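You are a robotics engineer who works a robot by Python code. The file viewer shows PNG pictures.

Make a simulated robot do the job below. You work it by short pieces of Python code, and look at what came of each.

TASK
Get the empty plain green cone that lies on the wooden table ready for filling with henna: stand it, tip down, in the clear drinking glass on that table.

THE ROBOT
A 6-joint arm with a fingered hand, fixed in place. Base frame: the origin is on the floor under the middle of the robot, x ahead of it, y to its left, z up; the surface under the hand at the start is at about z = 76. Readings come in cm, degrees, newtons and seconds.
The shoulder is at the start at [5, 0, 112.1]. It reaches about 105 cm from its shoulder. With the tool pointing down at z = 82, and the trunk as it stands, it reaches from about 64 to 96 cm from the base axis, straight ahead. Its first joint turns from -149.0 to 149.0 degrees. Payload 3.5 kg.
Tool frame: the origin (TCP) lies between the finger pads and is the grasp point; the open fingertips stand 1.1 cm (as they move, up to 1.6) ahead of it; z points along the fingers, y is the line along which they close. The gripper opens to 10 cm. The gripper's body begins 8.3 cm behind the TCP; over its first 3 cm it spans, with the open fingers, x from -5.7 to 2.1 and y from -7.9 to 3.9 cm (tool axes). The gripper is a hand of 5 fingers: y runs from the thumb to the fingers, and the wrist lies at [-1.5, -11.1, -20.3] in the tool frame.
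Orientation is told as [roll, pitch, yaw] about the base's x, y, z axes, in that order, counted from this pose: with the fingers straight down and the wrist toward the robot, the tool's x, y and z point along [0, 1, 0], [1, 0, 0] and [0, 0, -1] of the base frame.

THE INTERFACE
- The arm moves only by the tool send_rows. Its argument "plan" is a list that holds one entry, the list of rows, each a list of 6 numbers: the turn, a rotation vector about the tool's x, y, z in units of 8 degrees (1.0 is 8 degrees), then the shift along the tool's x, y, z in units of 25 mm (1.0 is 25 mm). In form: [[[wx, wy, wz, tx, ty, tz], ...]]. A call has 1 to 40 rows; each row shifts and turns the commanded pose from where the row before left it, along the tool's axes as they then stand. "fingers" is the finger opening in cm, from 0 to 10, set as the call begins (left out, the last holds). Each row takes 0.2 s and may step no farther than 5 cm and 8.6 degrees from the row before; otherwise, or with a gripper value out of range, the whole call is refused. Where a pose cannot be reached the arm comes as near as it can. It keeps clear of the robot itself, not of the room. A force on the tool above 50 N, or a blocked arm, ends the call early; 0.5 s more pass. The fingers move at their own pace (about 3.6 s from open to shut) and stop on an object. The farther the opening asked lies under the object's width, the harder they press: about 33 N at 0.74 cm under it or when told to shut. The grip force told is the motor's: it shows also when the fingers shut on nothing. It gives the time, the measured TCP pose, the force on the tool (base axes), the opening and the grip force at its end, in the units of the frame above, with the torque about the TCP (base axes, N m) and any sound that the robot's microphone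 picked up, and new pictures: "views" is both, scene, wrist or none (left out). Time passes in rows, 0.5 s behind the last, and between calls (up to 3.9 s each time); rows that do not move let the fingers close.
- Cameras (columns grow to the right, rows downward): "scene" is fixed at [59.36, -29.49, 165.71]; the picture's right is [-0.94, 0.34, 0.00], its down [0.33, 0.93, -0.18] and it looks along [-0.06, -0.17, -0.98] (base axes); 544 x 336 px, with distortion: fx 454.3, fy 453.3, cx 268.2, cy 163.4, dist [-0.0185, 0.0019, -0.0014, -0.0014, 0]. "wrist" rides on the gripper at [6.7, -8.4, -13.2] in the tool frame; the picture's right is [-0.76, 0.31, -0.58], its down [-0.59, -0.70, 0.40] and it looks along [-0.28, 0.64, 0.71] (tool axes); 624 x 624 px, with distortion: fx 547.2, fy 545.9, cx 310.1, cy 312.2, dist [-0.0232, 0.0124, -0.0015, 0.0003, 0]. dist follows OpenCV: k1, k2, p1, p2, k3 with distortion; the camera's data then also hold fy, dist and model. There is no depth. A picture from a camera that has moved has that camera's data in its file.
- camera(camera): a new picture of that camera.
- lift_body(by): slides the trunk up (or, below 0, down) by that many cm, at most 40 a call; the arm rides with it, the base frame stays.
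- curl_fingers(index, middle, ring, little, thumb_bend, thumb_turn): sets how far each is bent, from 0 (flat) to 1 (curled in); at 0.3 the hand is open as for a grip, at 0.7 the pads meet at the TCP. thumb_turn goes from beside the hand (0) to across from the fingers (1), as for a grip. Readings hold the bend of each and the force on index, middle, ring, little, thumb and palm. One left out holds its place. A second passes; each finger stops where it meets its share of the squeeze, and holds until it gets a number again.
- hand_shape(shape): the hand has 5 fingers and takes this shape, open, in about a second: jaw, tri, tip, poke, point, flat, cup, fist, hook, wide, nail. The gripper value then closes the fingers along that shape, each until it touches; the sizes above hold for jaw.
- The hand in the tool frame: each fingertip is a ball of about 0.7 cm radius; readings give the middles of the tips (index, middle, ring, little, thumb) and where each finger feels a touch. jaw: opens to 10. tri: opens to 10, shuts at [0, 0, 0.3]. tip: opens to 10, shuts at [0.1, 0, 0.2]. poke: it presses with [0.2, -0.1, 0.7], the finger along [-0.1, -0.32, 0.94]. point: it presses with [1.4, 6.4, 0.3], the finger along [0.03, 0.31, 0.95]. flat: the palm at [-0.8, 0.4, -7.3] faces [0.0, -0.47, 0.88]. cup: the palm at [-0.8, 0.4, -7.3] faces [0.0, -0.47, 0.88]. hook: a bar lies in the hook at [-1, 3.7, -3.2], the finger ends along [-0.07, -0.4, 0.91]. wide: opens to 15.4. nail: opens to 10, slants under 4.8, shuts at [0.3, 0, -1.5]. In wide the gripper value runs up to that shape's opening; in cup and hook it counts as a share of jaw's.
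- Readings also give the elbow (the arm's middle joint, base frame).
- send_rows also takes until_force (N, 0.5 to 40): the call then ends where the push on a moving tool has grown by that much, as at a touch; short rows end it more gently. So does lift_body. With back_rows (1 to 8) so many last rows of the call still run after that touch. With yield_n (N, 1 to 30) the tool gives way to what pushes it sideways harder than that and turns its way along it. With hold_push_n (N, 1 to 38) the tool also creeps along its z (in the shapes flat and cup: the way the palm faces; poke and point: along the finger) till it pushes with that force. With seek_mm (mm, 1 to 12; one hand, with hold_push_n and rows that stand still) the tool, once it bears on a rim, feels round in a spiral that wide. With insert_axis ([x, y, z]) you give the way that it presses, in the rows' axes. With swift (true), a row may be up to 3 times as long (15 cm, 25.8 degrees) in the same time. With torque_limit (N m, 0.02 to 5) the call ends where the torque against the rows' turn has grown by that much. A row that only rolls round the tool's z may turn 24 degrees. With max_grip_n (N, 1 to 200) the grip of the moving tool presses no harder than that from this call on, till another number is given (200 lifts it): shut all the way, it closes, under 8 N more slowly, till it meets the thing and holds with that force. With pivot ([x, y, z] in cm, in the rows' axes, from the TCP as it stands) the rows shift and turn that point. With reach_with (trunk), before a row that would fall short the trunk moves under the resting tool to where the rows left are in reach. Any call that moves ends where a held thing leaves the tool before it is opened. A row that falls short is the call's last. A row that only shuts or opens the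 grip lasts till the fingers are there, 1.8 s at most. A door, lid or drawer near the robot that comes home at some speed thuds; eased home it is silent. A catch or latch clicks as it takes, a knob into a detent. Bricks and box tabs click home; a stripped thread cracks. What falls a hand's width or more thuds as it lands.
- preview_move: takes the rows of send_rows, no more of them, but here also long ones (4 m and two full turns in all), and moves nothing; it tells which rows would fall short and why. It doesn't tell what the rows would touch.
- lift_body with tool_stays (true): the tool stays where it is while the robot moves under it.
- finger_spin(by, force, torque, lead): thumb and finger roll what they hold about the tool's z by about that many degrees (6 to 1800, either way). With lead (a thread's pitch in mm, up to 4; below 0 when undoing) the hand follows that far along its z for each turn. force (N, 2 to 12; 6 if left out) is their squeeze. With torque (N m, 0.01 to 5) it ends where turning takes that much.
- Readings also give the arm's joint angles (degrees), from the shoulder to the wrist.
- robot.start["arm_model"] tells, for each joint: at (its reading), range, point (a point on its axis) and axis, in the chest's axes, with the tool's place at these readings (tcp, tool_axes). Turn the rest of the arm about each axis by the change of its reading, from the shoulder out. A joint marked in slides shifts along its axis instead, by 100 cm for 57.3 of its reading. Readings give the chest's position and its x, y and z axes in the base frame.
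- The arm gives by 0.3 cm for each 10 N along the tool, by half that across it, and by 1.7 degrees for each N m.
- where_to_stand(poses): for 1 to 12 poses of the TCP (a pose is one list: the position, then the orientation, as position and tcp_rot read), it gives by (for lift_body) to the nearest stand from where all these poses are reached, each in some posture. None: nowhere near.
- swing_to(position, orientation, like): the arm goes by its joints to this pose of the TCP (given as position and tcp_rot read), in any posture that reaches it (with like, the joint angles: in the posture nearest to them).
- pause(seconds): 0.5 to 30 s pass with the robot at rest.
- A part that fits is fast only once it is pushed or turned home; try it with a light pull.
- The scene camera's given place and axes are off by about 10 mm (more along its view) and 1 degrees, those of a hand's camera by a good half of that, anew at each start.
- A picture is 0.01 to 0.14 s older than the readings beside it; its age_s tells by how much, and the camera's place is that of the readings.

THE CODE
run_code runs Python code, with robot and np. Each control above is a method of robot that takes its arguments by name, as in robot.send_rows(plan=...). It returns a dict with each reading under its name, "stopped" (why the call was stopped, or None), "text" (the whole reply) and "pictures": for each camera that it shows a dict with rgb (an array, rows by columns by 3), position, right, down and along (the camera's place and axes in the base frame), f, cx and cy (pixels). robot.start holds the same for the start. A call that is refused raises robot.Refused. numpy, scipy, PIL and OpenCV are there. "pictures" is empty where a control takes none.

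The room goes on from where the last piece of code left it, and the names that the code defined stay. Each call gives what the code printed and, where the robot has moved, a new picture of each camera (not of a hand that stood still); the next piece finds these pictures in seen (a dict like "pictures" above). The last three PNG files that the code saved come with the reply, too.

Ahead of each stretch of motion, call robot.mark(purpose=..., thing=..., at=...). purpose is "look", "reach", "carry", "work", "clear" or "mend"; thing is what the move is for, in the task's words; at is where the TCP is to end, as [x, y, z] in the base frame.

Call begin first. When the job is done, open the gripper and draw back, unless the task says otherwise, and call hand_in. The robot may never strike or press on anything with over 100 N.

Request:
begin()

```text
The code runs in /workdir/runs/start0.
t: 0.0
position: [31.0, -50.24, 105.35]
tcp_rot: [0.0, -0.1, 0.0]
contact_force: [-0.1, 0.0, 0.3]
moment: [0.0, 0.0, 0.0]
gripper_width: 10.0
grasp_force: 0.0
shape: jaw
bend: [0.3, 0.3, 0.3, 0.3, 0.3, 0.98]
finger forces: [0.0, 0.0, 0.1, 0.1, 0.1, 0.1]
fingertips: [[0.65, 5.47, 0.0], [-1.03, 5.66, 0.42], [-2.74, 5.7, 0.0], [-4.27, 5.29, -2.1], [0.05, -5.79, 0.35]]
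joint angles: [74.0, 104.2, 0.0, 4.3, 35.4, -92.0, -68.8]
elbow: [17.09, -42.6, 123.32]
trunk travel left (down, up): [-61.6, 9.4]
chest position: [-0.07, -0.1, 112.01]
chest axes: [[1.0, 0.0002, 0.0002], [-0.0002, 1.0, 0.0006], [-0.0002, -0.0006, 1.0]]
at 0 s; pictures: scene, wrist
```

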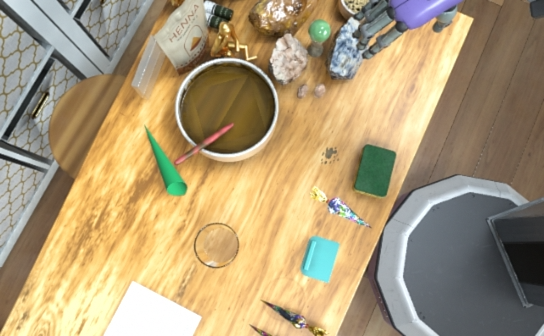

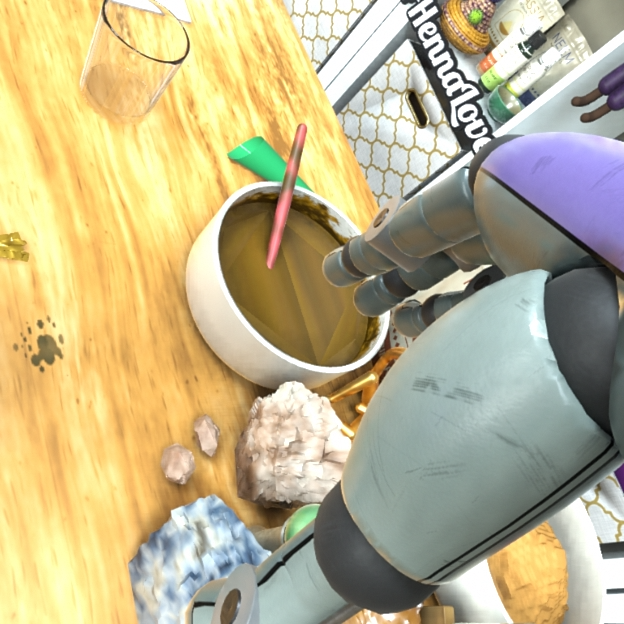

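```python
import cv2, json
from PIL import Image
S=robot.start
print({k:v for k,v in S.items() if k not in ('pictures','text')})
for n,p in S['pictures'].items():
    print(n,{k:v for k,v in p.items() if k!='rgb'})
sc=S['pictures']['scene']; wr=S['pictures']['wrist']
Image.fromarray(sc['rgb']).resize((1632,1008),Image.LANCZOS).save('scene.png')
Image.fromarray(sc['rgb'][110:280,120:270]).resize((1050,1190),Image.BICUBIC).save('scene_c.png')
Image.fromarray(wr['rgb'][0:300,50:350]).resize((1200,1200),Image.BICUBIC).save('wr_c.png')
```

```text
{'stopped': None, 't': 0.0, 'position': [31.0, -50.24, 105.35], 'tcp_rot': [0.0, -0.1, 0.0], 'contact_force': [-0.1, 0.0, 0.3], 'moment': [0.0, 0.0, 0.0], 'gripper_width': 10.0, 'grasp_force': 0.0, 'shape': 'jaw', 'bend': [0.3, 0.3, 0.3, 0.3, 0.3, 0.98], 'finger forces': [0.0, 0.0, 0.1, 0.1, 0.1, 0.1], 'fingertips': [[0.65, 5.47, 0.0], [-1.03, 5.66, 0.42], [-2.74, 5.7, 0.0], [-4.27, 5.29, -2.1], [0.05, -5.79, 0.35]], 'joint angles': [74.0, 104.2, 0.0, 4.3, 35.4, -92.0, -68.8], 'elbow': [17.09, -42.6, 123.32], 'trunk travel left (down, up)': [-61.6, 9.4], 'chest position': [-0.07, -0.1, 112.01], 'chest axes': [[1.0, 0.0002, 0.0002], [-0.0002, 1.0, 0.0006], [-0.0002, -0.0006, 1.0]], 'arm_model': {'at': [73.97, 104.23, 0.0, 4.31, 35.37, -92.02, -68.79], 'range': [[-147.0, 147.0], [38.0, 138.0], [0.0, 0.0], [0.0, 19.0], [-164.0, 164.0], [-115.0, 115.0], [-172.0, 172.0]], 'point': [[5.02, 0.06, -12.97], [5.02, 0.06, 0.03], [14.66, -33.47, 8.9], [17.21, -42.34, 11.24], [17.21, -42.34, 11.24], [19.89, -51.65, 13.7], [23.8, -51.65, 8.51]], 'axis': [[-0.0002, -0.0006, -1.0], [-0.9611, -0.2762, 0.0003], [0.0, 0.0, 0.0], [0.2677, -0.9315, 0.2462], [0.2677, -0.9315, 0.2462], [-0.7446, -0.3622, -0.5607], [0.6017, -0.0003, -0.7987]], 'slides': [False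, False, False, True, False, False, False], 'tcp': [31.0, -50.16, -6.59], 'tool_axes': [[-0.0002, 1.0, -0.0006], [1.0, 0.0002, -0.0002], [-0.0002, -0.0006, -1.0]]}}
scene {'position': array([ 59.36, -29.49, 165.71]), 'right': array([-0.9414,  0.3373,  0.    ]), 'down': array([ 0.332 ,  0.9266, -0.1765]), 'along': array([-0.0595, -0.1661, -0.9843]), 'f': 454.3, 'cx': 268.2, 'cy': 163.4, 'fy': 453.3, 'dist': array([-0.0185,  0.0019, -0.0014, -0.0014,  0.    ]), 'model': 'radial', 'age_s': 0.028}
wrist {'position': array([ 22.69, -43.6 , 118.55]), 'right': array([ 0.3063, -0.7583,  0.5755]), 'down': array([-0.702 , -0.5883, -0.4015]), 'along': array([ 0.6429, -0.2809, -0.7125]), 'f': 547.2, 'cx': 310.1, 'cy': 312.2, 'fy': 545.9, 'dist': array([-0.0232,  0.0124, -0.0015,  0.0003,  0.    ]), 'model': 'radial', 'age_s': 0.034}
at 0 s; pictures: scene.png, scene_c.png, wr_c.png
```

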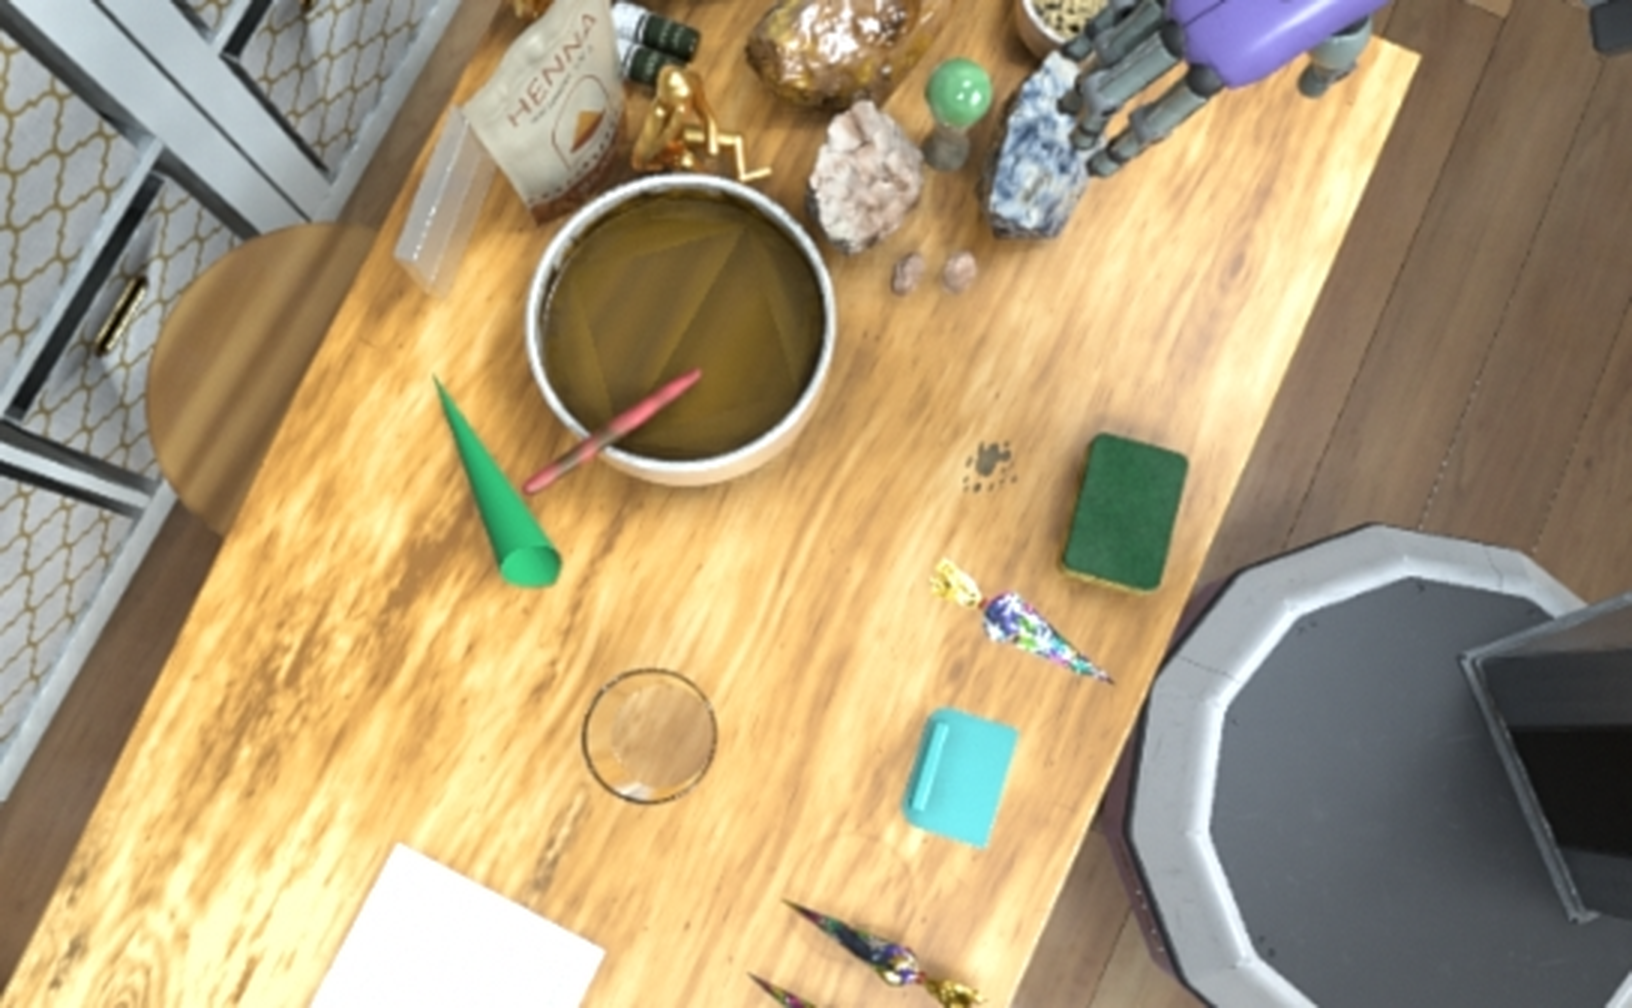

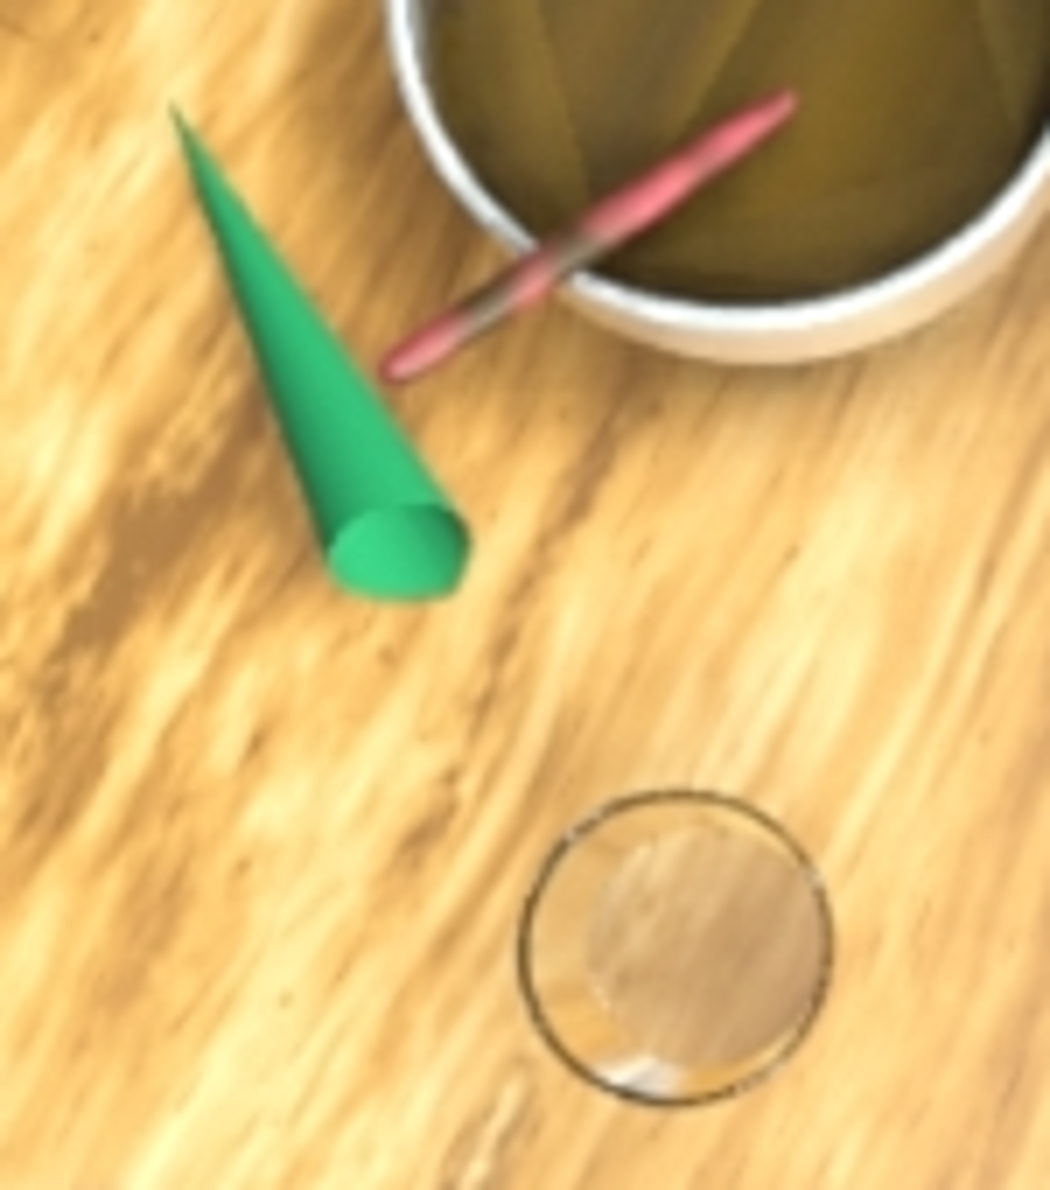

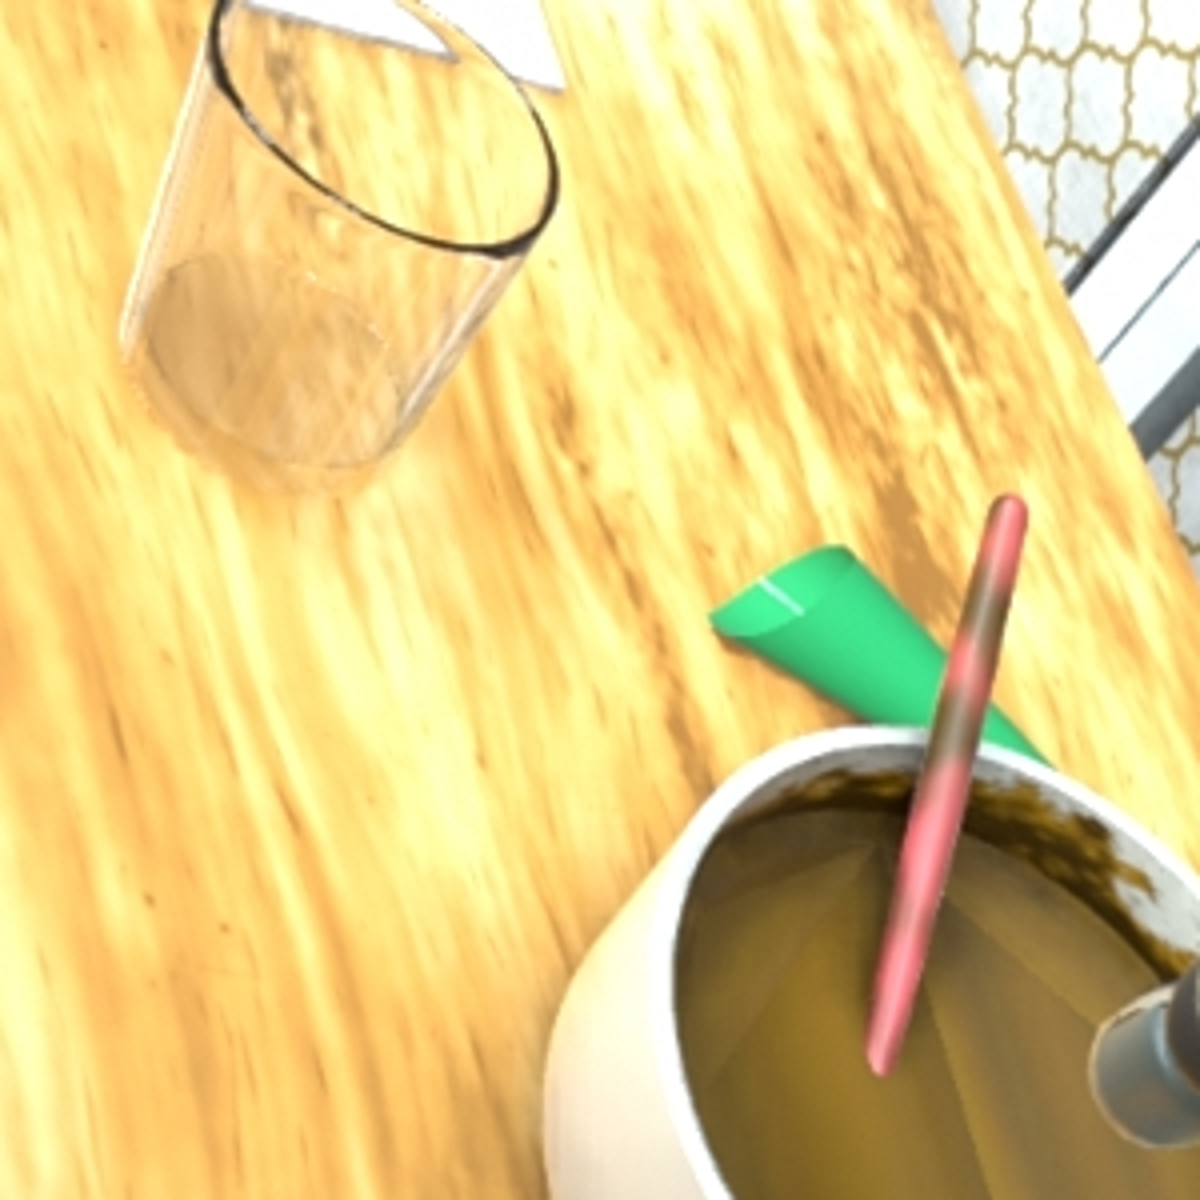

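```python
from scipy.spatial.transform import Rotation as Rot, Slerp
from scipy.optimize import least_squares
np.set_printoptions(precision=2,suppress=True,linewidth=160)
def KM(p): return np.array([[p['f'],0,p['cx']],[0,p['fy'],p['cy']],[0,0,1.]])
def CR(p):
    M=np.stack([p['right'],p['down'],p['along']],1); u,s,v=np.linalg.svd(M); return u@v
def ray(p,u,v):
    n=cv2.undistortPoints(np.array([[[u,v]]],float),KM(p),np.array(p['dist']))[0,0]
    d=CR(p)@np.array([n[0],n[1],1]); return np.array(p['position'],float),d/np.linalg.norm(d)
def onz(p,u,v,z):
    o,d=ray(p,u,v); return o+d*(z-o[2])/d[2]
def proj(p,P):
    P=np.atleast_2d(P).astype(float); X=(P-p['position'])@CR(p)
    return cv2.projectPoints(X,np.zeros(3),np.zeros(3),KM(p),np.array(p['dist']))[0][:,0]
def tri(*obs):
    A=np.zeros((3,3));b=np.zeros(3);rs=[ray(*o) for o in obs]
    for o,d in rs:
        M=np.eye(3)-np.outer(d,d);A+=M;b+=M@o
    P=np.linalg.solve(A,b)
    return P,[round(np.linalg.norm(np.cross(P-o,d)),2) for o,d in rs]
s3=lambda x,y:((x+.5)/3-.5,(y+.5)/3-.5)
s7=lambda x,y:((x+.5)/7-.5+120,(y+.5)/7-.5+110)
w4=lambda x,y:((x+.5)/4-.5+50,(y+.5)/4-.5)
pairs={'stick top':(s7(385,373),w4(1011,497)),'stick in':(s7(795,96),w4(878,1073)),'paper':(s3(399,843),w4(565,90)),
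'splash':(s3(989,459),(47,348)),'stone1':(s3(908,273),(206,435)),'stone2':(s3(959,271),(177,464)),'glassrim':(s7(676,947),w4(385,105)),'glass bottom':(s7(705,945),w4(272,358)),'cone mouth':(s7(398,552),w4(782,590))}
for k,(a,b) in pairs.items():
    print(k,tri((sc,*a),(wr,*b)))
for z in (75,76):
  print('tip',onz(sc,*s7(172,101),z),'mouth',onz(sc,*s7(398,552),z+2),onz(sc,*s7(328,565),z+2),onz(sc,*s7(470,540),z+2))
print('bowl', [onz(sc,*s3(*q),85) for q in [(527,322),(835,322),(680,173),(680,473)]])
# hand tips in scene
R0=np.array([[0,1,0],[1,0,0],[0,0,-1.]]).T
def Rof(rpy): return Rot.from_euler('xyz',rpy,degrees=True).as_matrix()@R0
tips=np.array(S['position'])+np.array(S['fingertips'])@Rof(S['tcp_rot']).T
print(proj(sc,tips)*3+1, proj(wr,tips))
```

```text
stick top (array([ 69.95, -47.73,  87.5 ]), [np.float64(0.56), np.float64(0.56)])
stick in (array([ 57.93, -53.1 ,  81.03]), [np.float64(0.34), np.float64(0.34)])
paper (array([ 85.56, -31.11,  77.43]), [np.float64(0.67), np.float64(0.67)])
splash (array([ 41.5 , -42.08,  76.19]), [np.float64(0.45), np.float64(0.45)])
stone1 (array([ 42.27, -56.2 ,  76.67]), [np.float64(0.24), np.float64(0.24)])
stone2 (array([ 38.91, -55.18,  76.57]), [np.float64(0.25), np.float64(0.25)])
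glassrim (array([ 67.62, -31.78,  85.83]), [np.float64(0.74), np.float64(0.74)])
glass bottom (array([ 67.72, -31.87,  77.69]), [np.float64(0.74), np.float64(0.74)])
cone mouth (array([ 72.29, -44.92,  78.79]), [np.float64(0.57), np.float64(0.57)])
tip [ 75.16 -61.2   75.  ] mouth [ 72.66 -45.82  77.  ] [ 74.62 -46.13  77.  ] [ 70.65 -45.47  77.  ]
tip [ 74.98 -60.85  76.  ] mouth [ 72.51 -45.64  78.  ] [ 74.45 -45.95  78.  ] [ 70.52 -45.29  78.  ]
bowl [array([ 67.04, -58.87,  85.  ]), array([ 49.2 , -52.48,  85.  ]), array([ 55.04, -64.92,  85.  ]), array([ 61.23, -46.72,  85.  ])]
[[1118.75  161.26]
 [1099.8   134.97]
 [1087.44   99.72]
 [1092.57   47.14]
 [1328.49   79.82]] [[342.29 288.82]
 [369.55 316.62]
 [409.22 337.55]
 [477.88 348.78]
 [226.14 623.12]]
at 0 s; pictures: none, as the robot has not moved
```

```python
def rpy(R): return Rot.from_matrix(R@R0.T).as_euler('xyz',degrees=True)
def rv(a,d): a=np.array(a,float); return Rot.from_rotvec(a/np.linalg.norm(a)*np.radians(d)).as_matrix()
def pose(r): return np.array(r['position'],float),Rof(r['tcp_rot'])
def to_rows(poses):
    rows=[]
    for (p,R),(q,Q) in zip(poses[:-1],poses[1:]):
        rows.append([float(x) for x in np.r_[Rot.from_matrix(R.T@Q).as_rotvec(degrees=True)/8,R.T@(q-p)/2.5]])
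    return rows
def ease(n): t=np.linspace(0,1,n+1); return 0.35*t+0.65*(3*t**2-2*t**3)
def line(a,b,n):
    sl=Slerp([0,1],Rot.from_matrix([a[1],b[1]]))
    return [(a[0]+(b[0]-a[0])*t,sl(min(t,1)).as_matrix()) for t in ease(n)]
def graspR(vdir,th,ph):
    v=np.array([vdir[0],vdir[1],0.]);v/=np.linalg.norm(v);w=np.array([0,0,1.]);u=np.cross(v,w)
    R=np.stack([v,u,-w],1)
    return rv(v,ph)@rv(u,-th)@R
tipP=np.array([74.1,-60.6,76.]); vdir=np.array([-0.16,0.987,0])
Rg=graspR(vdir,22,22); Pg=tipP+13.3*vdir+[0,0,2.1]
print(Rg,rpy(Rg),Pg,'wrist',Pg+Rg@[-1.5,-11.1,-20.3],'cam',Pg+Rg@[6.7,-8.4,-13.2])
Ppre=Pg-16*Rg[:,2]
print(Ppre)
a=pose(S)
print(robot.preview_move(plan=[to_rows([a,(Ppre,Rg),(Pg,Rg)])])['text'])
def wcam(P,R):
    c=dict(wr); P0,Q0=pose(S)
    c['position']=P+R@Q0.T@(wr['position']-P0)
    for k in('right','down','along'): c[k]=R@Q0.T@wr[k]
    return c
pts=np.array([tipP,[71.6,-45.3,78],[69.3,-47.5,87.5],[67,-31.6,86],[67,-31.6,76]])
sl=Slerp([0,1],Rot.from_matrix([a[1],Rg]))
for P,t in [((50,-46,102),.4),((58,-44,100),.6),((66,-42,98),.8),((72,-41,96),.95),(Ppre,1),(Pg-8*Rg[:,2],1),(Pg,1)]:
    print(P,t,proj(wcam(np.array(P,float),sl(t).as_matrix()),pts).round().tolist())
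```

```text
[[-0.29  0.92 -0.28]
 [ 0.89  0.15 -0.43]
 [-0.35 -0.37 -0.86]] [-22.    22.     9.21] [ 71.97 -47.47  78.1 ] wrist [ 67.99 -41.82 100.23] cam [ 66.1  -37.12  90.27]
[ 76.5  -40.67  91.85]
every row is in reach
fingertips at the last pose, as now bent (base frame): [[76.8, -46.1, 75.9], [77.3, -47.8, 76.0], [77.9, -49.1, 77.0], [78.6, -49.6, 79.4], [66.5, -48.4, 80.1]]
(50, -46, 102) 0.4 [[345.0, 335.0], [241.0, 228.0], [317.0, 229.0], [123.0, 64.0], [73.0, 136.0]]
(58, -44, 100) 0.6 [[332.0, 392.0], [225.0, 277.0], [306.0, 306.0], [87.0, 102.0], [34.0, 162.0]]
(66, -42, 98) 0.8 [[300.0, 462.0], [186.0, 344.0], [266.0, 415.0], [9.0, 175.0], [-33.0, 207.0]]
(72, -41, 96) 0.95 [[263.0, 518.0], [137.0, 402.0], [209.0, 517.0], [-107.0, 248.0], [-120.0, 246.0]]
[ 76.5  -40.67  91.85] 1 [[250.0, 590.0], [101.0, 478.0], [175.0, 656.0], [-279.0, 354.0], [-230.0, 305.0]]
[ 74.24 -44.07  84.98] 1 [[319.0, 585.0], [162.0, 441.0], [297.0, 672.0], [-418.0, 131.0], [-273.0, 181.0]]
[ 71.97 -47.47  78.1 ] 1 [[420.0, 578.0], [269.0, 377.0], [589.0, 711.0], [-58775.0, -72921.0], [-383.0, -117.0]]
at 0 s; pictures: scene, wrist
```

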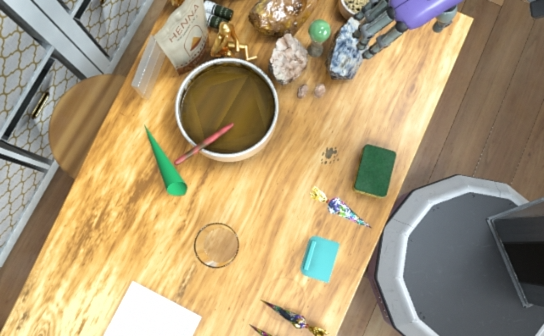

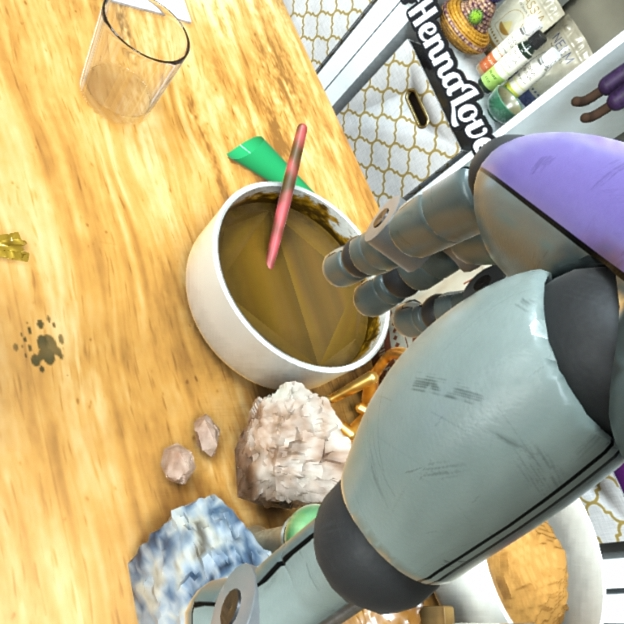

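```python
W1=(np.array([63.,-42.8,99.]),sl(0.72).as_matrix())
robot.mark(purpose='reach',thing='empty plain green cone',at=W1[0].tolist())
r=robot.hand_shape(shape='tri'); print(r['text'])
r=robot.send_rows(plan=[to_rows(line(pose(r),W1,13))],fingers=6.0,views='both'); print(r['text'])
r1=r; print(W1[0],rpy(W1[1]))
Image.fromarray(r1['pictures']['scene']['rgb']).resize((1632,1008),Image.LANCZOS).save('scene.png')
Image.fromarray(r1['pictures']['wrist']['rgb']).resize((1248,1248),Image.LANCZOS).save('wr.png')
```

```text
t: 0.9
position: [30.96, -50.27, 105.35]
tcp_rot: [0.1, -0.1, 0.0]
contact_force: [0.6, -0.2, 0.1]
moment: [0.01, -0.04, 0.01]
gripper_width: 10.0
grasp_force: 0.1
shape: tri
bend: [0.31, 0.3, 0.9, 0.91, 0.29, 0.98]
finger forces: [0.0, 0.0, 0.0, 0.0, 0.1, 0.0]
fingertips: [[0.86, 5.51, -0.03], [-0.95, 5.71, 0.43], [-2.38, -1.47, -3.44], [-3.53, -1.26, -4.13], [0.05, -5.79, 0.35]]
joint angles: [74.0, 104.2, 0.0, 4.3, 35.4, -92.1, -68.8]
elbow: [17.09, -42.6, 123.32]
trunk travel left (down, up): [-61.6, 9.4]
chest position: [-0.07, -0.1, 112.01]
chest axes: [[1.0, 0.0, 0.0002], [0.0, 1.0, 0.0006], [-0.0002, -0.0006, 1.0]]
t: 4.7
position: [63.13, -42.94, 99.17]
tcp_rot: [-16.0, 15.7, 7.6]
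contact_force: [-0.5, -1.3, 0.8]
moment: [0.0, -0.01, 0.01]
gripper_width: 6.08
grasp_force: 0.1
shape: tri
bend: [0.46, 0.46, 0.94, 0.96, 0.46, 1.0]
finger forces: [0.0, 0.1, 0.0, 0.0, 0.0, 0.1]
fingertips: [[0.76, 3.72, 0.37], [-0.9, 3.8, 0.29], [-2.44, -1.71, -4.06], [-3.41, -1.65, -4.84], [0.05, -3.71, 0.19]]
joint angles: [37.2, 98.1, 0.0, 10.3, 6.4, -73.1, -52.5]
elbow: [49.29, -33.61, 119.95]
joints allow a turn about the tool's z of: [160.0, -30.0]
trunk travel left (down, up): [-61.6, 9.4]
chest position: [0.02, -0.04, 112.12]
chest axes: [[1.0, 0.0, -0.0006], [0.0, 1.0, 0.0003], [0.0006, -0.0003, 1.0]]
[ 63.  -42.8  99. ] [-16.    15.49   7.44]
at 5 s; pictures: scene, wrist, scene.png, wr.png
```

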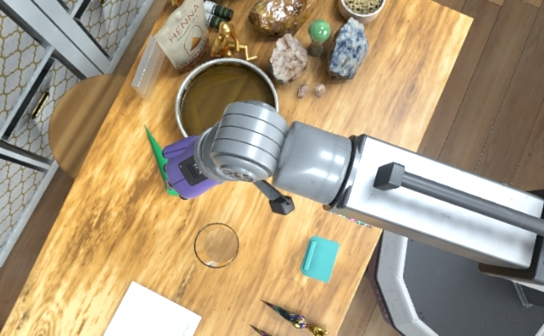

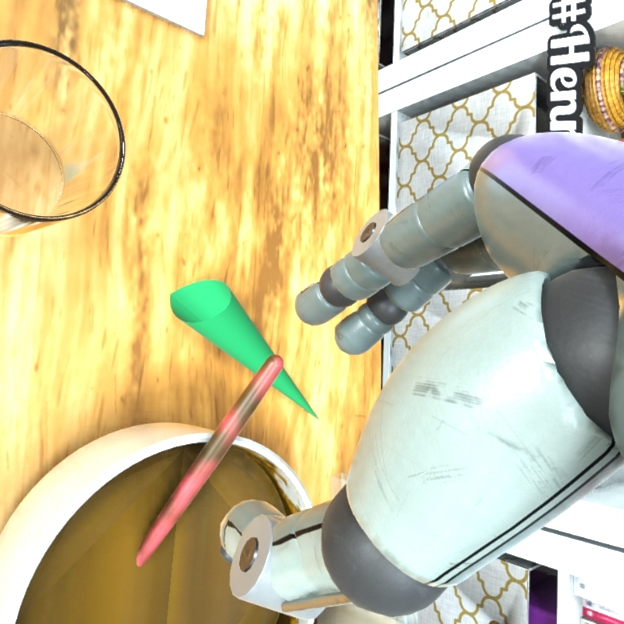

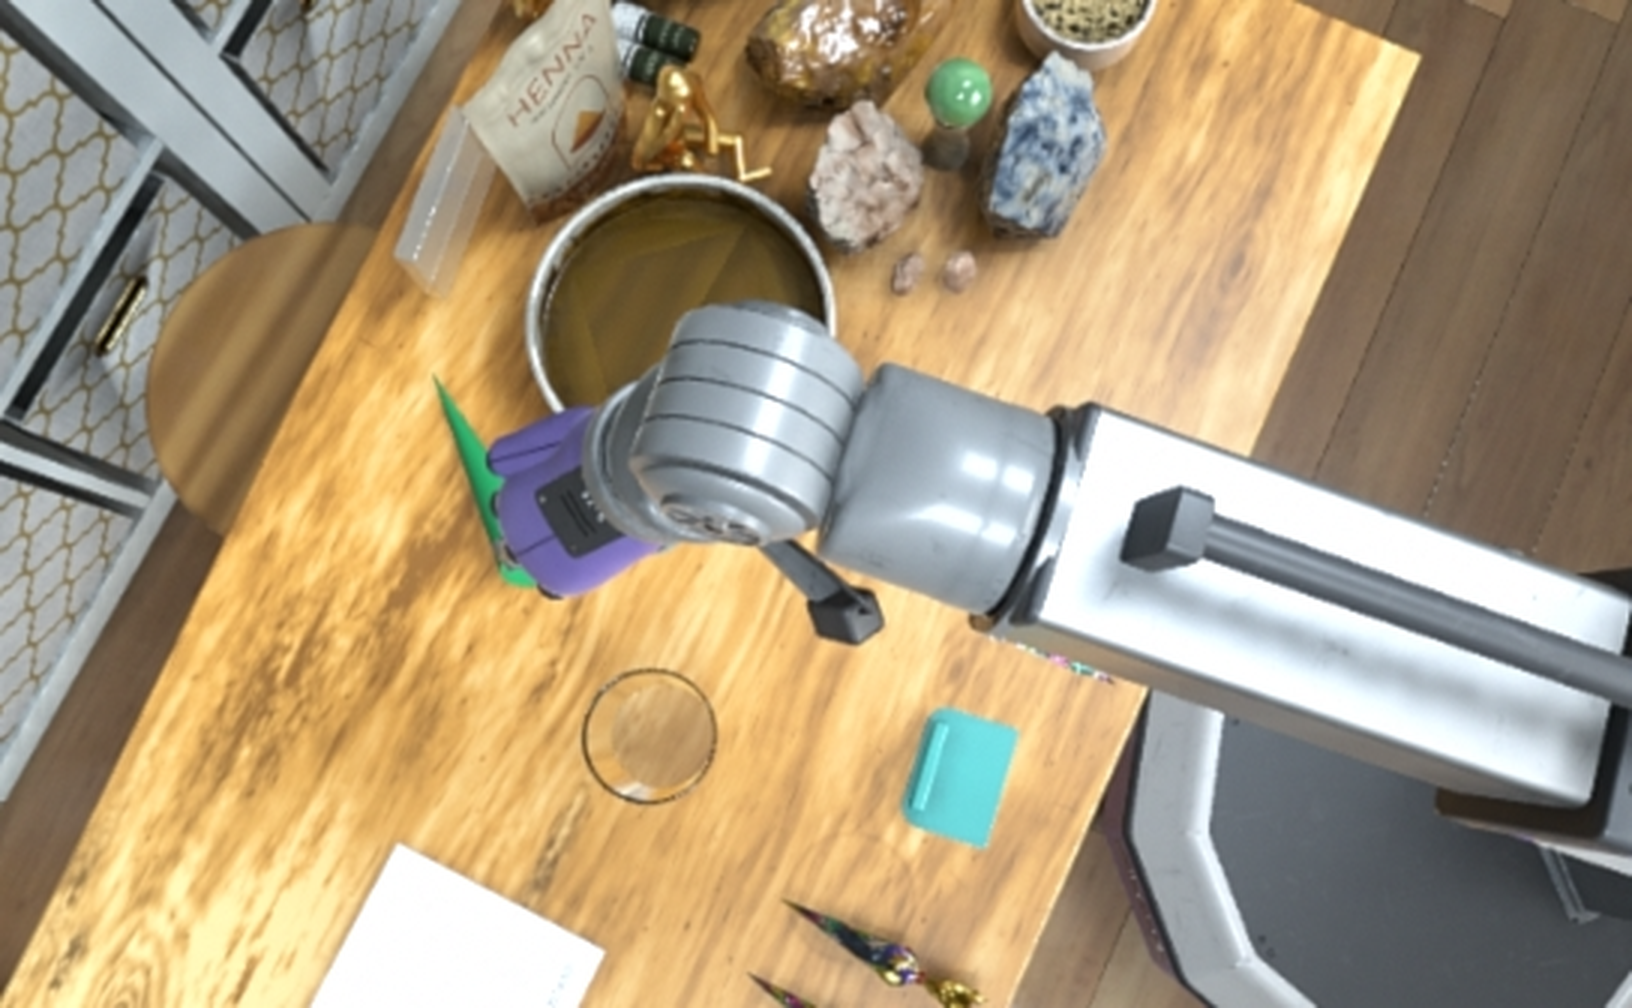

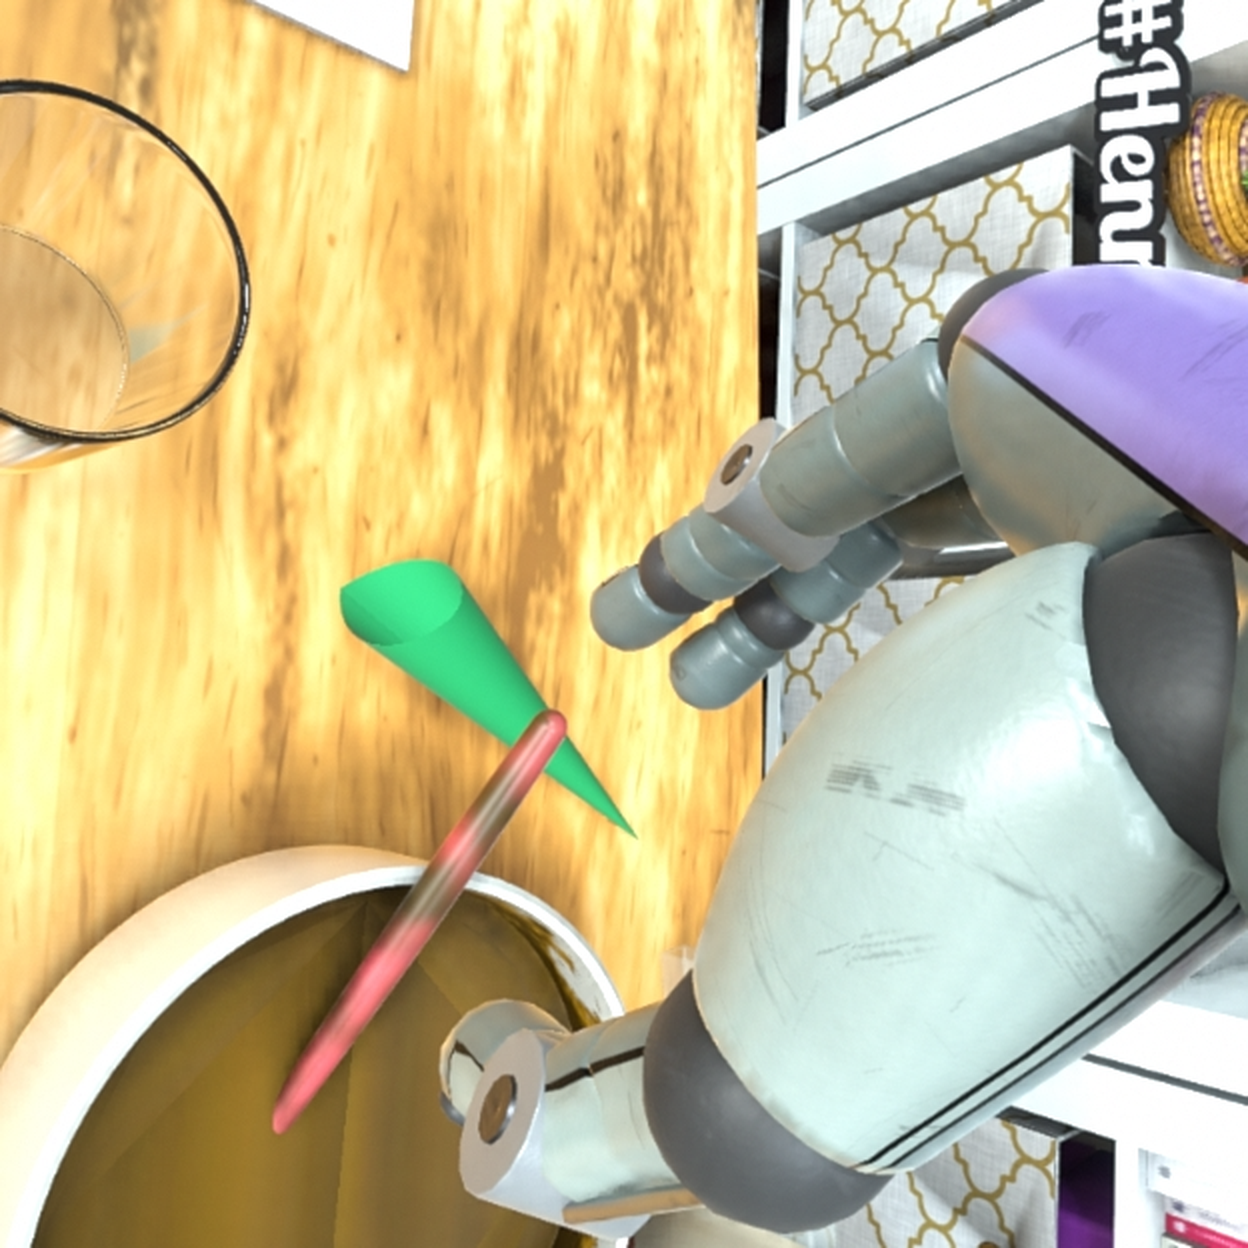

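```python
wr1=r1['pictures']['wrist']; sc1=r1['pictures']['scene']
def ortho(p,z,x0=30,x1=92,y0=-70,y1=-15,s=12):
    xs=np.arange(x0,x1,1/s);ys=np.arange(y0,y1,1/s);X,Y=np.meshgrid(xs,ys)
    P=np.stack([X.ravel(),Y.ravel(),np.full(X.size,z)],1)
    uv=fproj(p,P).reshape(*X.shape,2).astype(np.float32)
    return cv2.remap(p['rgb'],uv[...,0],uv[...,1],cv2.INTER_CUBIC),uv
def fproj(p,P):
    X=(np.atleast_2d(P)-p['position'])@CR(p); zz=np.maximum(X[:,2],1e-3); x=X[:,0]/zz;y=X[:,1]/zz;r2=x*x+y*y;k1,k2,p1,p2,_=p['dist']
    k=1+k1*r2+k2*r2*r2
    return np.stack([p['f']*(x*k+2*p1*x*y+p2*(r2+2*x*x))+p['cx'],p['fy']*(y*k+p1*(r2+2*y*y)+2*p2*x*y)+p['cy']],1)
O=[ortho(p,76.) for p in (sc,wr,wr1)]
Image.fromarray(np.hstack([o[0] for o in O])).save('ortho.png')
Image.fromarray(wr1['rgb'][260:440,155:400]).resize((245*6,180*6),Image.BICUBIC).save('c1.png')
Image.fromarray(sc['rgb'][0:75,335:470]).resize((135*10,750),Image.BICUBIC).save('c2.png')
P,R=pose(r1)
print(fproj(wr1,P+np.array(r1['fingertips'])@R.T))
w2=lambda x,y:((x+.5)/2-.5,(y+.5)/2-.5)
for k,q in {'stick top':w2(558,714),'stick in':w2(277,1131),'paper':w2(408,70),'cone mouth':w2(402,603)}.items():
    print(k,tri((wr,*pairs[k][1]),(wr1,*q)))
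print(onz(wr1,*w2(637,838),76))
print(R.T@(wr1['position']-P),R.T@CR(wr1)); P0,Q0=pose(S); print(Q0.T@(wr['position']-P0),Q0.T@CR(wr))
```

```text
[[328.01 321.26]
 [364.66 345.74]
 [470.5  484.41]
 [522.97 496.19]
 [272.28 533.72]]
stick top (array([ 69.56, -47.06,  87.47]), [np.float64(0.14), np.float64(0.14)])
stick in (array([ 57.49, -52.59,  81.29]), [np.float64(0.11), np.float64(0.11)])
paper (array([ 84.98, -30.43,  77.57]), [np.float64(0.13), np.float64(0.13)])
cone mouth (array([ 71.6 , -44.29,  79.11]), [np.float64(0.08), np.float64(0.08)])
[ 75.22 -60.24  76.  ]
[  6.85  -8.52 -13.03] [[-0.76 -0.59 -0.28]
 [ 0.31 -0.7   0.64]
 [-0.58  0.4   0.71]]
[  6.64  -8.29 -13.21] [[-0.76 -0.59 -0.28]
 [ 0.31 -0.7   0.64]
 [-0.57  0.4   0.71]]
at 5 s; pictures: c1.png, c2.png
```

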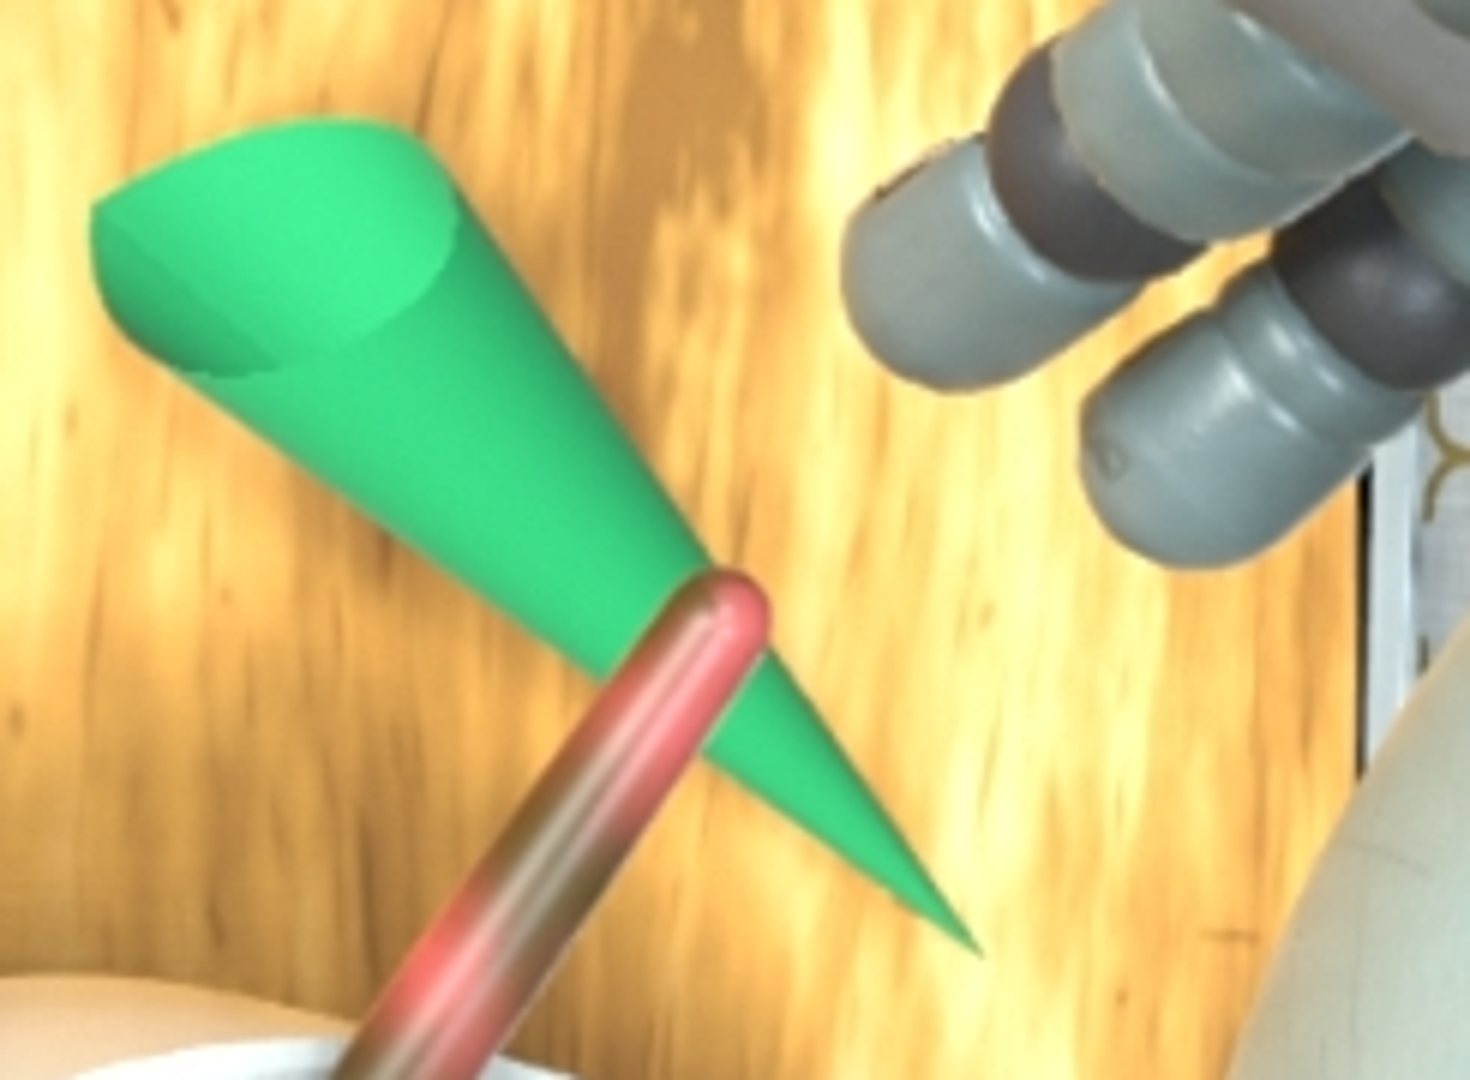

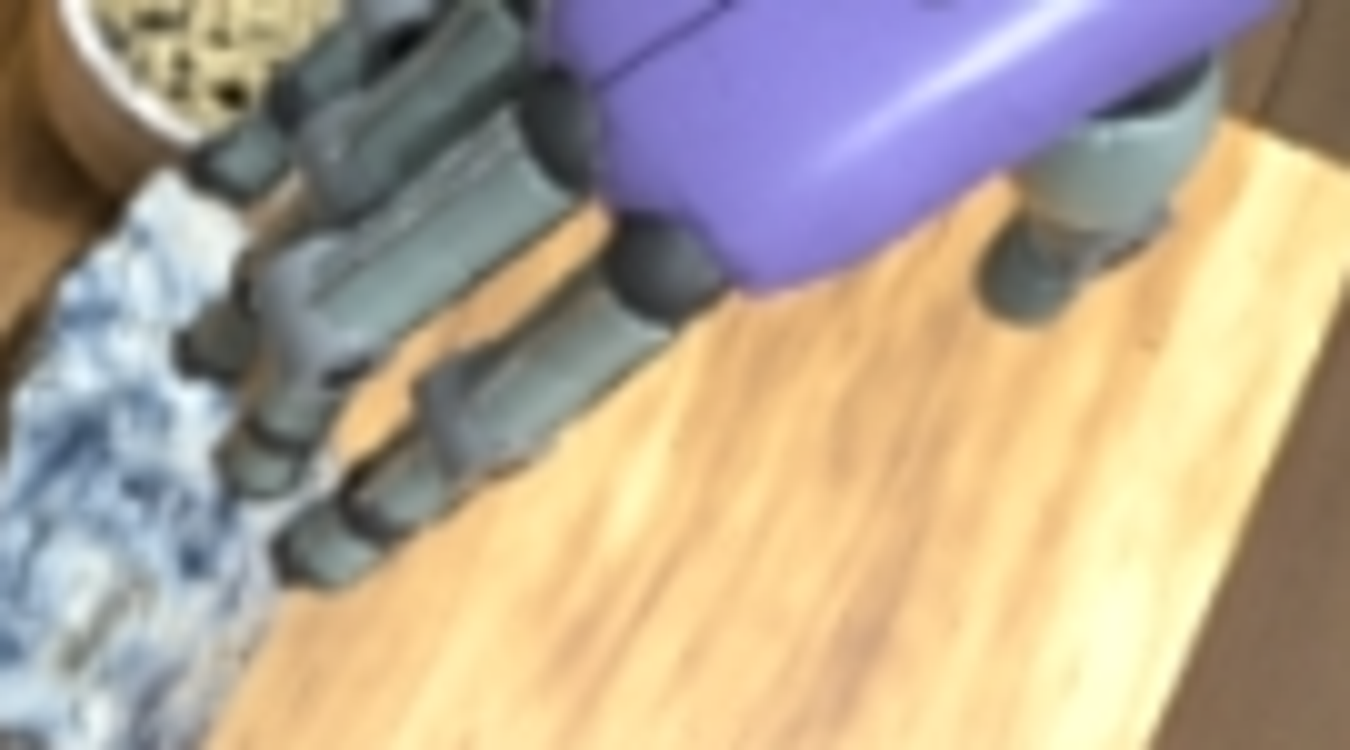

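```python
def gray(im):
    g=im[...,2].astype(np.float32)*.5+im[...,1].astype(np.float32)*.5
    g=cv2.GaussianBlur(g,(0,0),1.6); return g-cv2.GaussianBlur(g,(0,0),10)
def woodmask(im):
    h=cv2.cvtColor(im,cv2.COLOR_RGB2HSV); return (h[...,0]>10)&(h[...,0]<34)&(h[...,1]>50)&(h[...,2]>150)
def match(Oa,Ob,hs=28,sr=22,step=30,th=.75):
    ga,gb=gray(Oa[0]),gray(Ob[0]);ma,mb=woodmask(Oa[0]),woodmask(Ob[0]);out={}
    H,W=ga.shape
    for y in range(hs+sr,H-hs-sr,step):
        for x in range(hs+sr,W-hs-sr,step):
            k=hs+8
            if ma[y-k:y+k,x-k:x+k].mean()<.995 or mb[y-k:y+k,x-k:x+k].mean()<.995: continue
            c=cv2.matchTemplate(gb[y-hs-sr:y+hs+sr+1,x-hs-sr:x+hs+sr+1],ga[y-hs:y+hs+1,x-hs:x+hs+1],cv2.TM_CCOEFF_NORMED)
            j,i=np.unravel_index(c.argmax(),c.shape)
            if c.max()<th or min(i,j)==0 or max(i,j)==2*sr: continue
            di=.5*(c[j,i-1]-c[j,i+1])/(c[j,i-1]-2*c[j,i]+c[j,i+1]);dj=.5*(c[j-1,i]-c[j+1,i])/(c[j-1,i]-2*c[j,i]+c[j+1,i])
            q=np.array([cv2.getRectSubPix(np.ascontiguousarray(Ob[1][...,n]),(1,1),(float(x+i-sr+di),float(y+j-sr+dj)))[0,0] for n in (0,1)])
            out[(x,y)]=(Oa[1][y,x],q)
    return out
M={(0,1):match(O[0],O[1]),(0,2):match(O[0],O[2]),(1,2):match(O[1],O[2])}
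print({k:len(v) for k,v in M.items()})
c6=lambda x,y:((x+.5)/6-.5+155,(y+.5)/6-.5+260)
c10=lambda x,y:((x+.5)/10-.5+335,(y+.5)/10-.5)
cams=[sc,wr,wr1]
CAMT=np.array([6.7,-8.4,-13.2]); CAMR=Rot.from_matrix([R.T@CR(wr1),Q0.T@CR(wr)]).mean().as_matrix()
tcam=dict(wr,position=CAMT,right=CAMR[:,0],down=CAMR[:,1],along=CAMR[:,2])
tipobs=[(r1['fingertips'][0],c6(958,275)),(r1['fingertips'][1],c6(1192,455)),(r1['fingertips'][4],w2(497,1058)),(S['fingertips'][0],(340.5,269)),(S['fingertips'][1],(370.5,299)),(S['fingertips'][2],(409,320))]
scobs=[(tips[0],c10(320,548)),(tips[1],c10(260,458)),(tips[2],c10(215,345)),(tips[3],c10(228,163)),(tips[4],c10(1025,275))]
feat={'stick top':{0:s7(396,367),1:w4(1008,512),2:c6(725,612)},'stick in':{0:s7(795,96),1:w4(878,1073),2:w2(277,1131)},'paper':{0:s3(399,843),1:w4(565,90),2:w2(408,70)},'tip':{0:s7(170,97),2:c6(987,962)}}
def adj(p,d):
    C=CR(p);C2=C@Rot.from_rotvec(np.radians(d[3:6])).as_matrix()
    return dict(p,position=p['position']+C@d[:3],right=C2[:,0],down=C2[:,1],along=C2[:,2])
def onzs(p,uv,z):
    n=cv2.undistortPoints(np.array(uv,float).reshape(-1,1,2),KM(p),np.array(p['dist']))[:,0]
    d=np.c_[n,np.ones(len(n))]@CR(p).T; return p['position']+d*((z-p['position'][2])/d[:,2])[:,None]
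def getc(x): return [adj(cams[0],x[:6])]+[adj(adj(c,x[6:12]),x[13+6*i:19+6*i]) for i,c in enumerate(cams[1:])]
def res(x,show=False):
    C=getc(x);z=x[12];o=[]
    for (a_,b_),m in M.items():
        if not m: continue
        A=np.array([v[0] for v in m.values()]);B=np.array([v[1] for v in m.values()])
        e=(onzs(C[a_],A,z)-onzs(C[b_],B,z))[:,:2]/[.06,.15];o.append(e.ravel())
        if show: print(a_,b_,np.median(abs(e),0))
    tc=adj(tcam,x[6:12])
    for T,q in tipobs:
        e=fproj(tc,T)[0]-q;o.append(e/2.5)
        if show: print('wtip',e)
    for T,q in scobs:
        e=fproj(C[0],T)[0]-q;o.append(e/1.5)
        if show: print('stip',e)
    for k,f in feat.items():
        X,_=tri(*[(C[i],*q) for i,q in f.items()])
        e=np.array([fproj(C[i],X)[0]-q for i,q in f.items()]);o.append(e.ravel()/.8)
        if show: print(k,X,e.ravel())
    o+= [x[:3]/[.7,.7,1.2],x[3:6]/.7,x[6:9]/.5,x[9:12]/.5,[(z-76)/1.5],x[13:]/np.tile([.1,.1,.1,.1,.1,.1],len(cams)-1)]
    return np.concatenate(o)
x0=np.zeros(13+12);x0[12]=76.5
sol=least_squares(res,x0,loss='soft_l1');print(sol.x);res(sol.x,True);print(np.sqrt(np.diag(np.linalg.inv(sol.jac.T@sol.jac)))[:13])
C=getc(sol.x)
```

```text
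{(0, 1): 65, (0, 2): 27, (1, 2): 16}
[ 0.55  0.31 -0.45  0.12  0.2  -0.48  0.38  0.48  0.68 -0.25 -0.47  0.45 76.39 -0.03  0.01 -0.01  0.   -0.01 -0.01 -0.01  0.05 -0.06 -0.02 -0.01  0.04]
0 1 [0.53 0.19]
0 2 [0.28 0.1 ]
1 2 [0.37 0.11]
wtip [1.2  1.91]
wtip [ 0.83 -2.71]
wtip [ 4.66 -2.53]
wtip [-1.8   1.15]
wtip [-3.16  0.26]
wtip [-0.53  0.65]
stip [ 0.73 -0.46]
stip [ 0.58 -0.19]
stip [ 1.08 -0.58]
stip [1.49 0.23]
stip [-0.19  0.6 ]
stick top [ 69.24 -47.99  86.64] [-0.07  0.27  0.21  0.03 -0.14  0.7 ]
stick in [ 57.29 -53.16  80.76] [-0.1  -0.13 -0.09 -0.13 -0.41  0.05]
paper [ 85.24 -31.1   76.77] [-0.3  -0.2  -0.1  -0.41 -0.89  0.24]
tip [ 74.31 -60.18  76.77] [-0.    0.01 -0.    0.02]
[0.37 0.35 0.3  0.25 0.28 0.23 0.07 0.08 0.16 0.18 0.18 0.2  0.22]
at 5 s; pictures: none, as the robot has not moved
```

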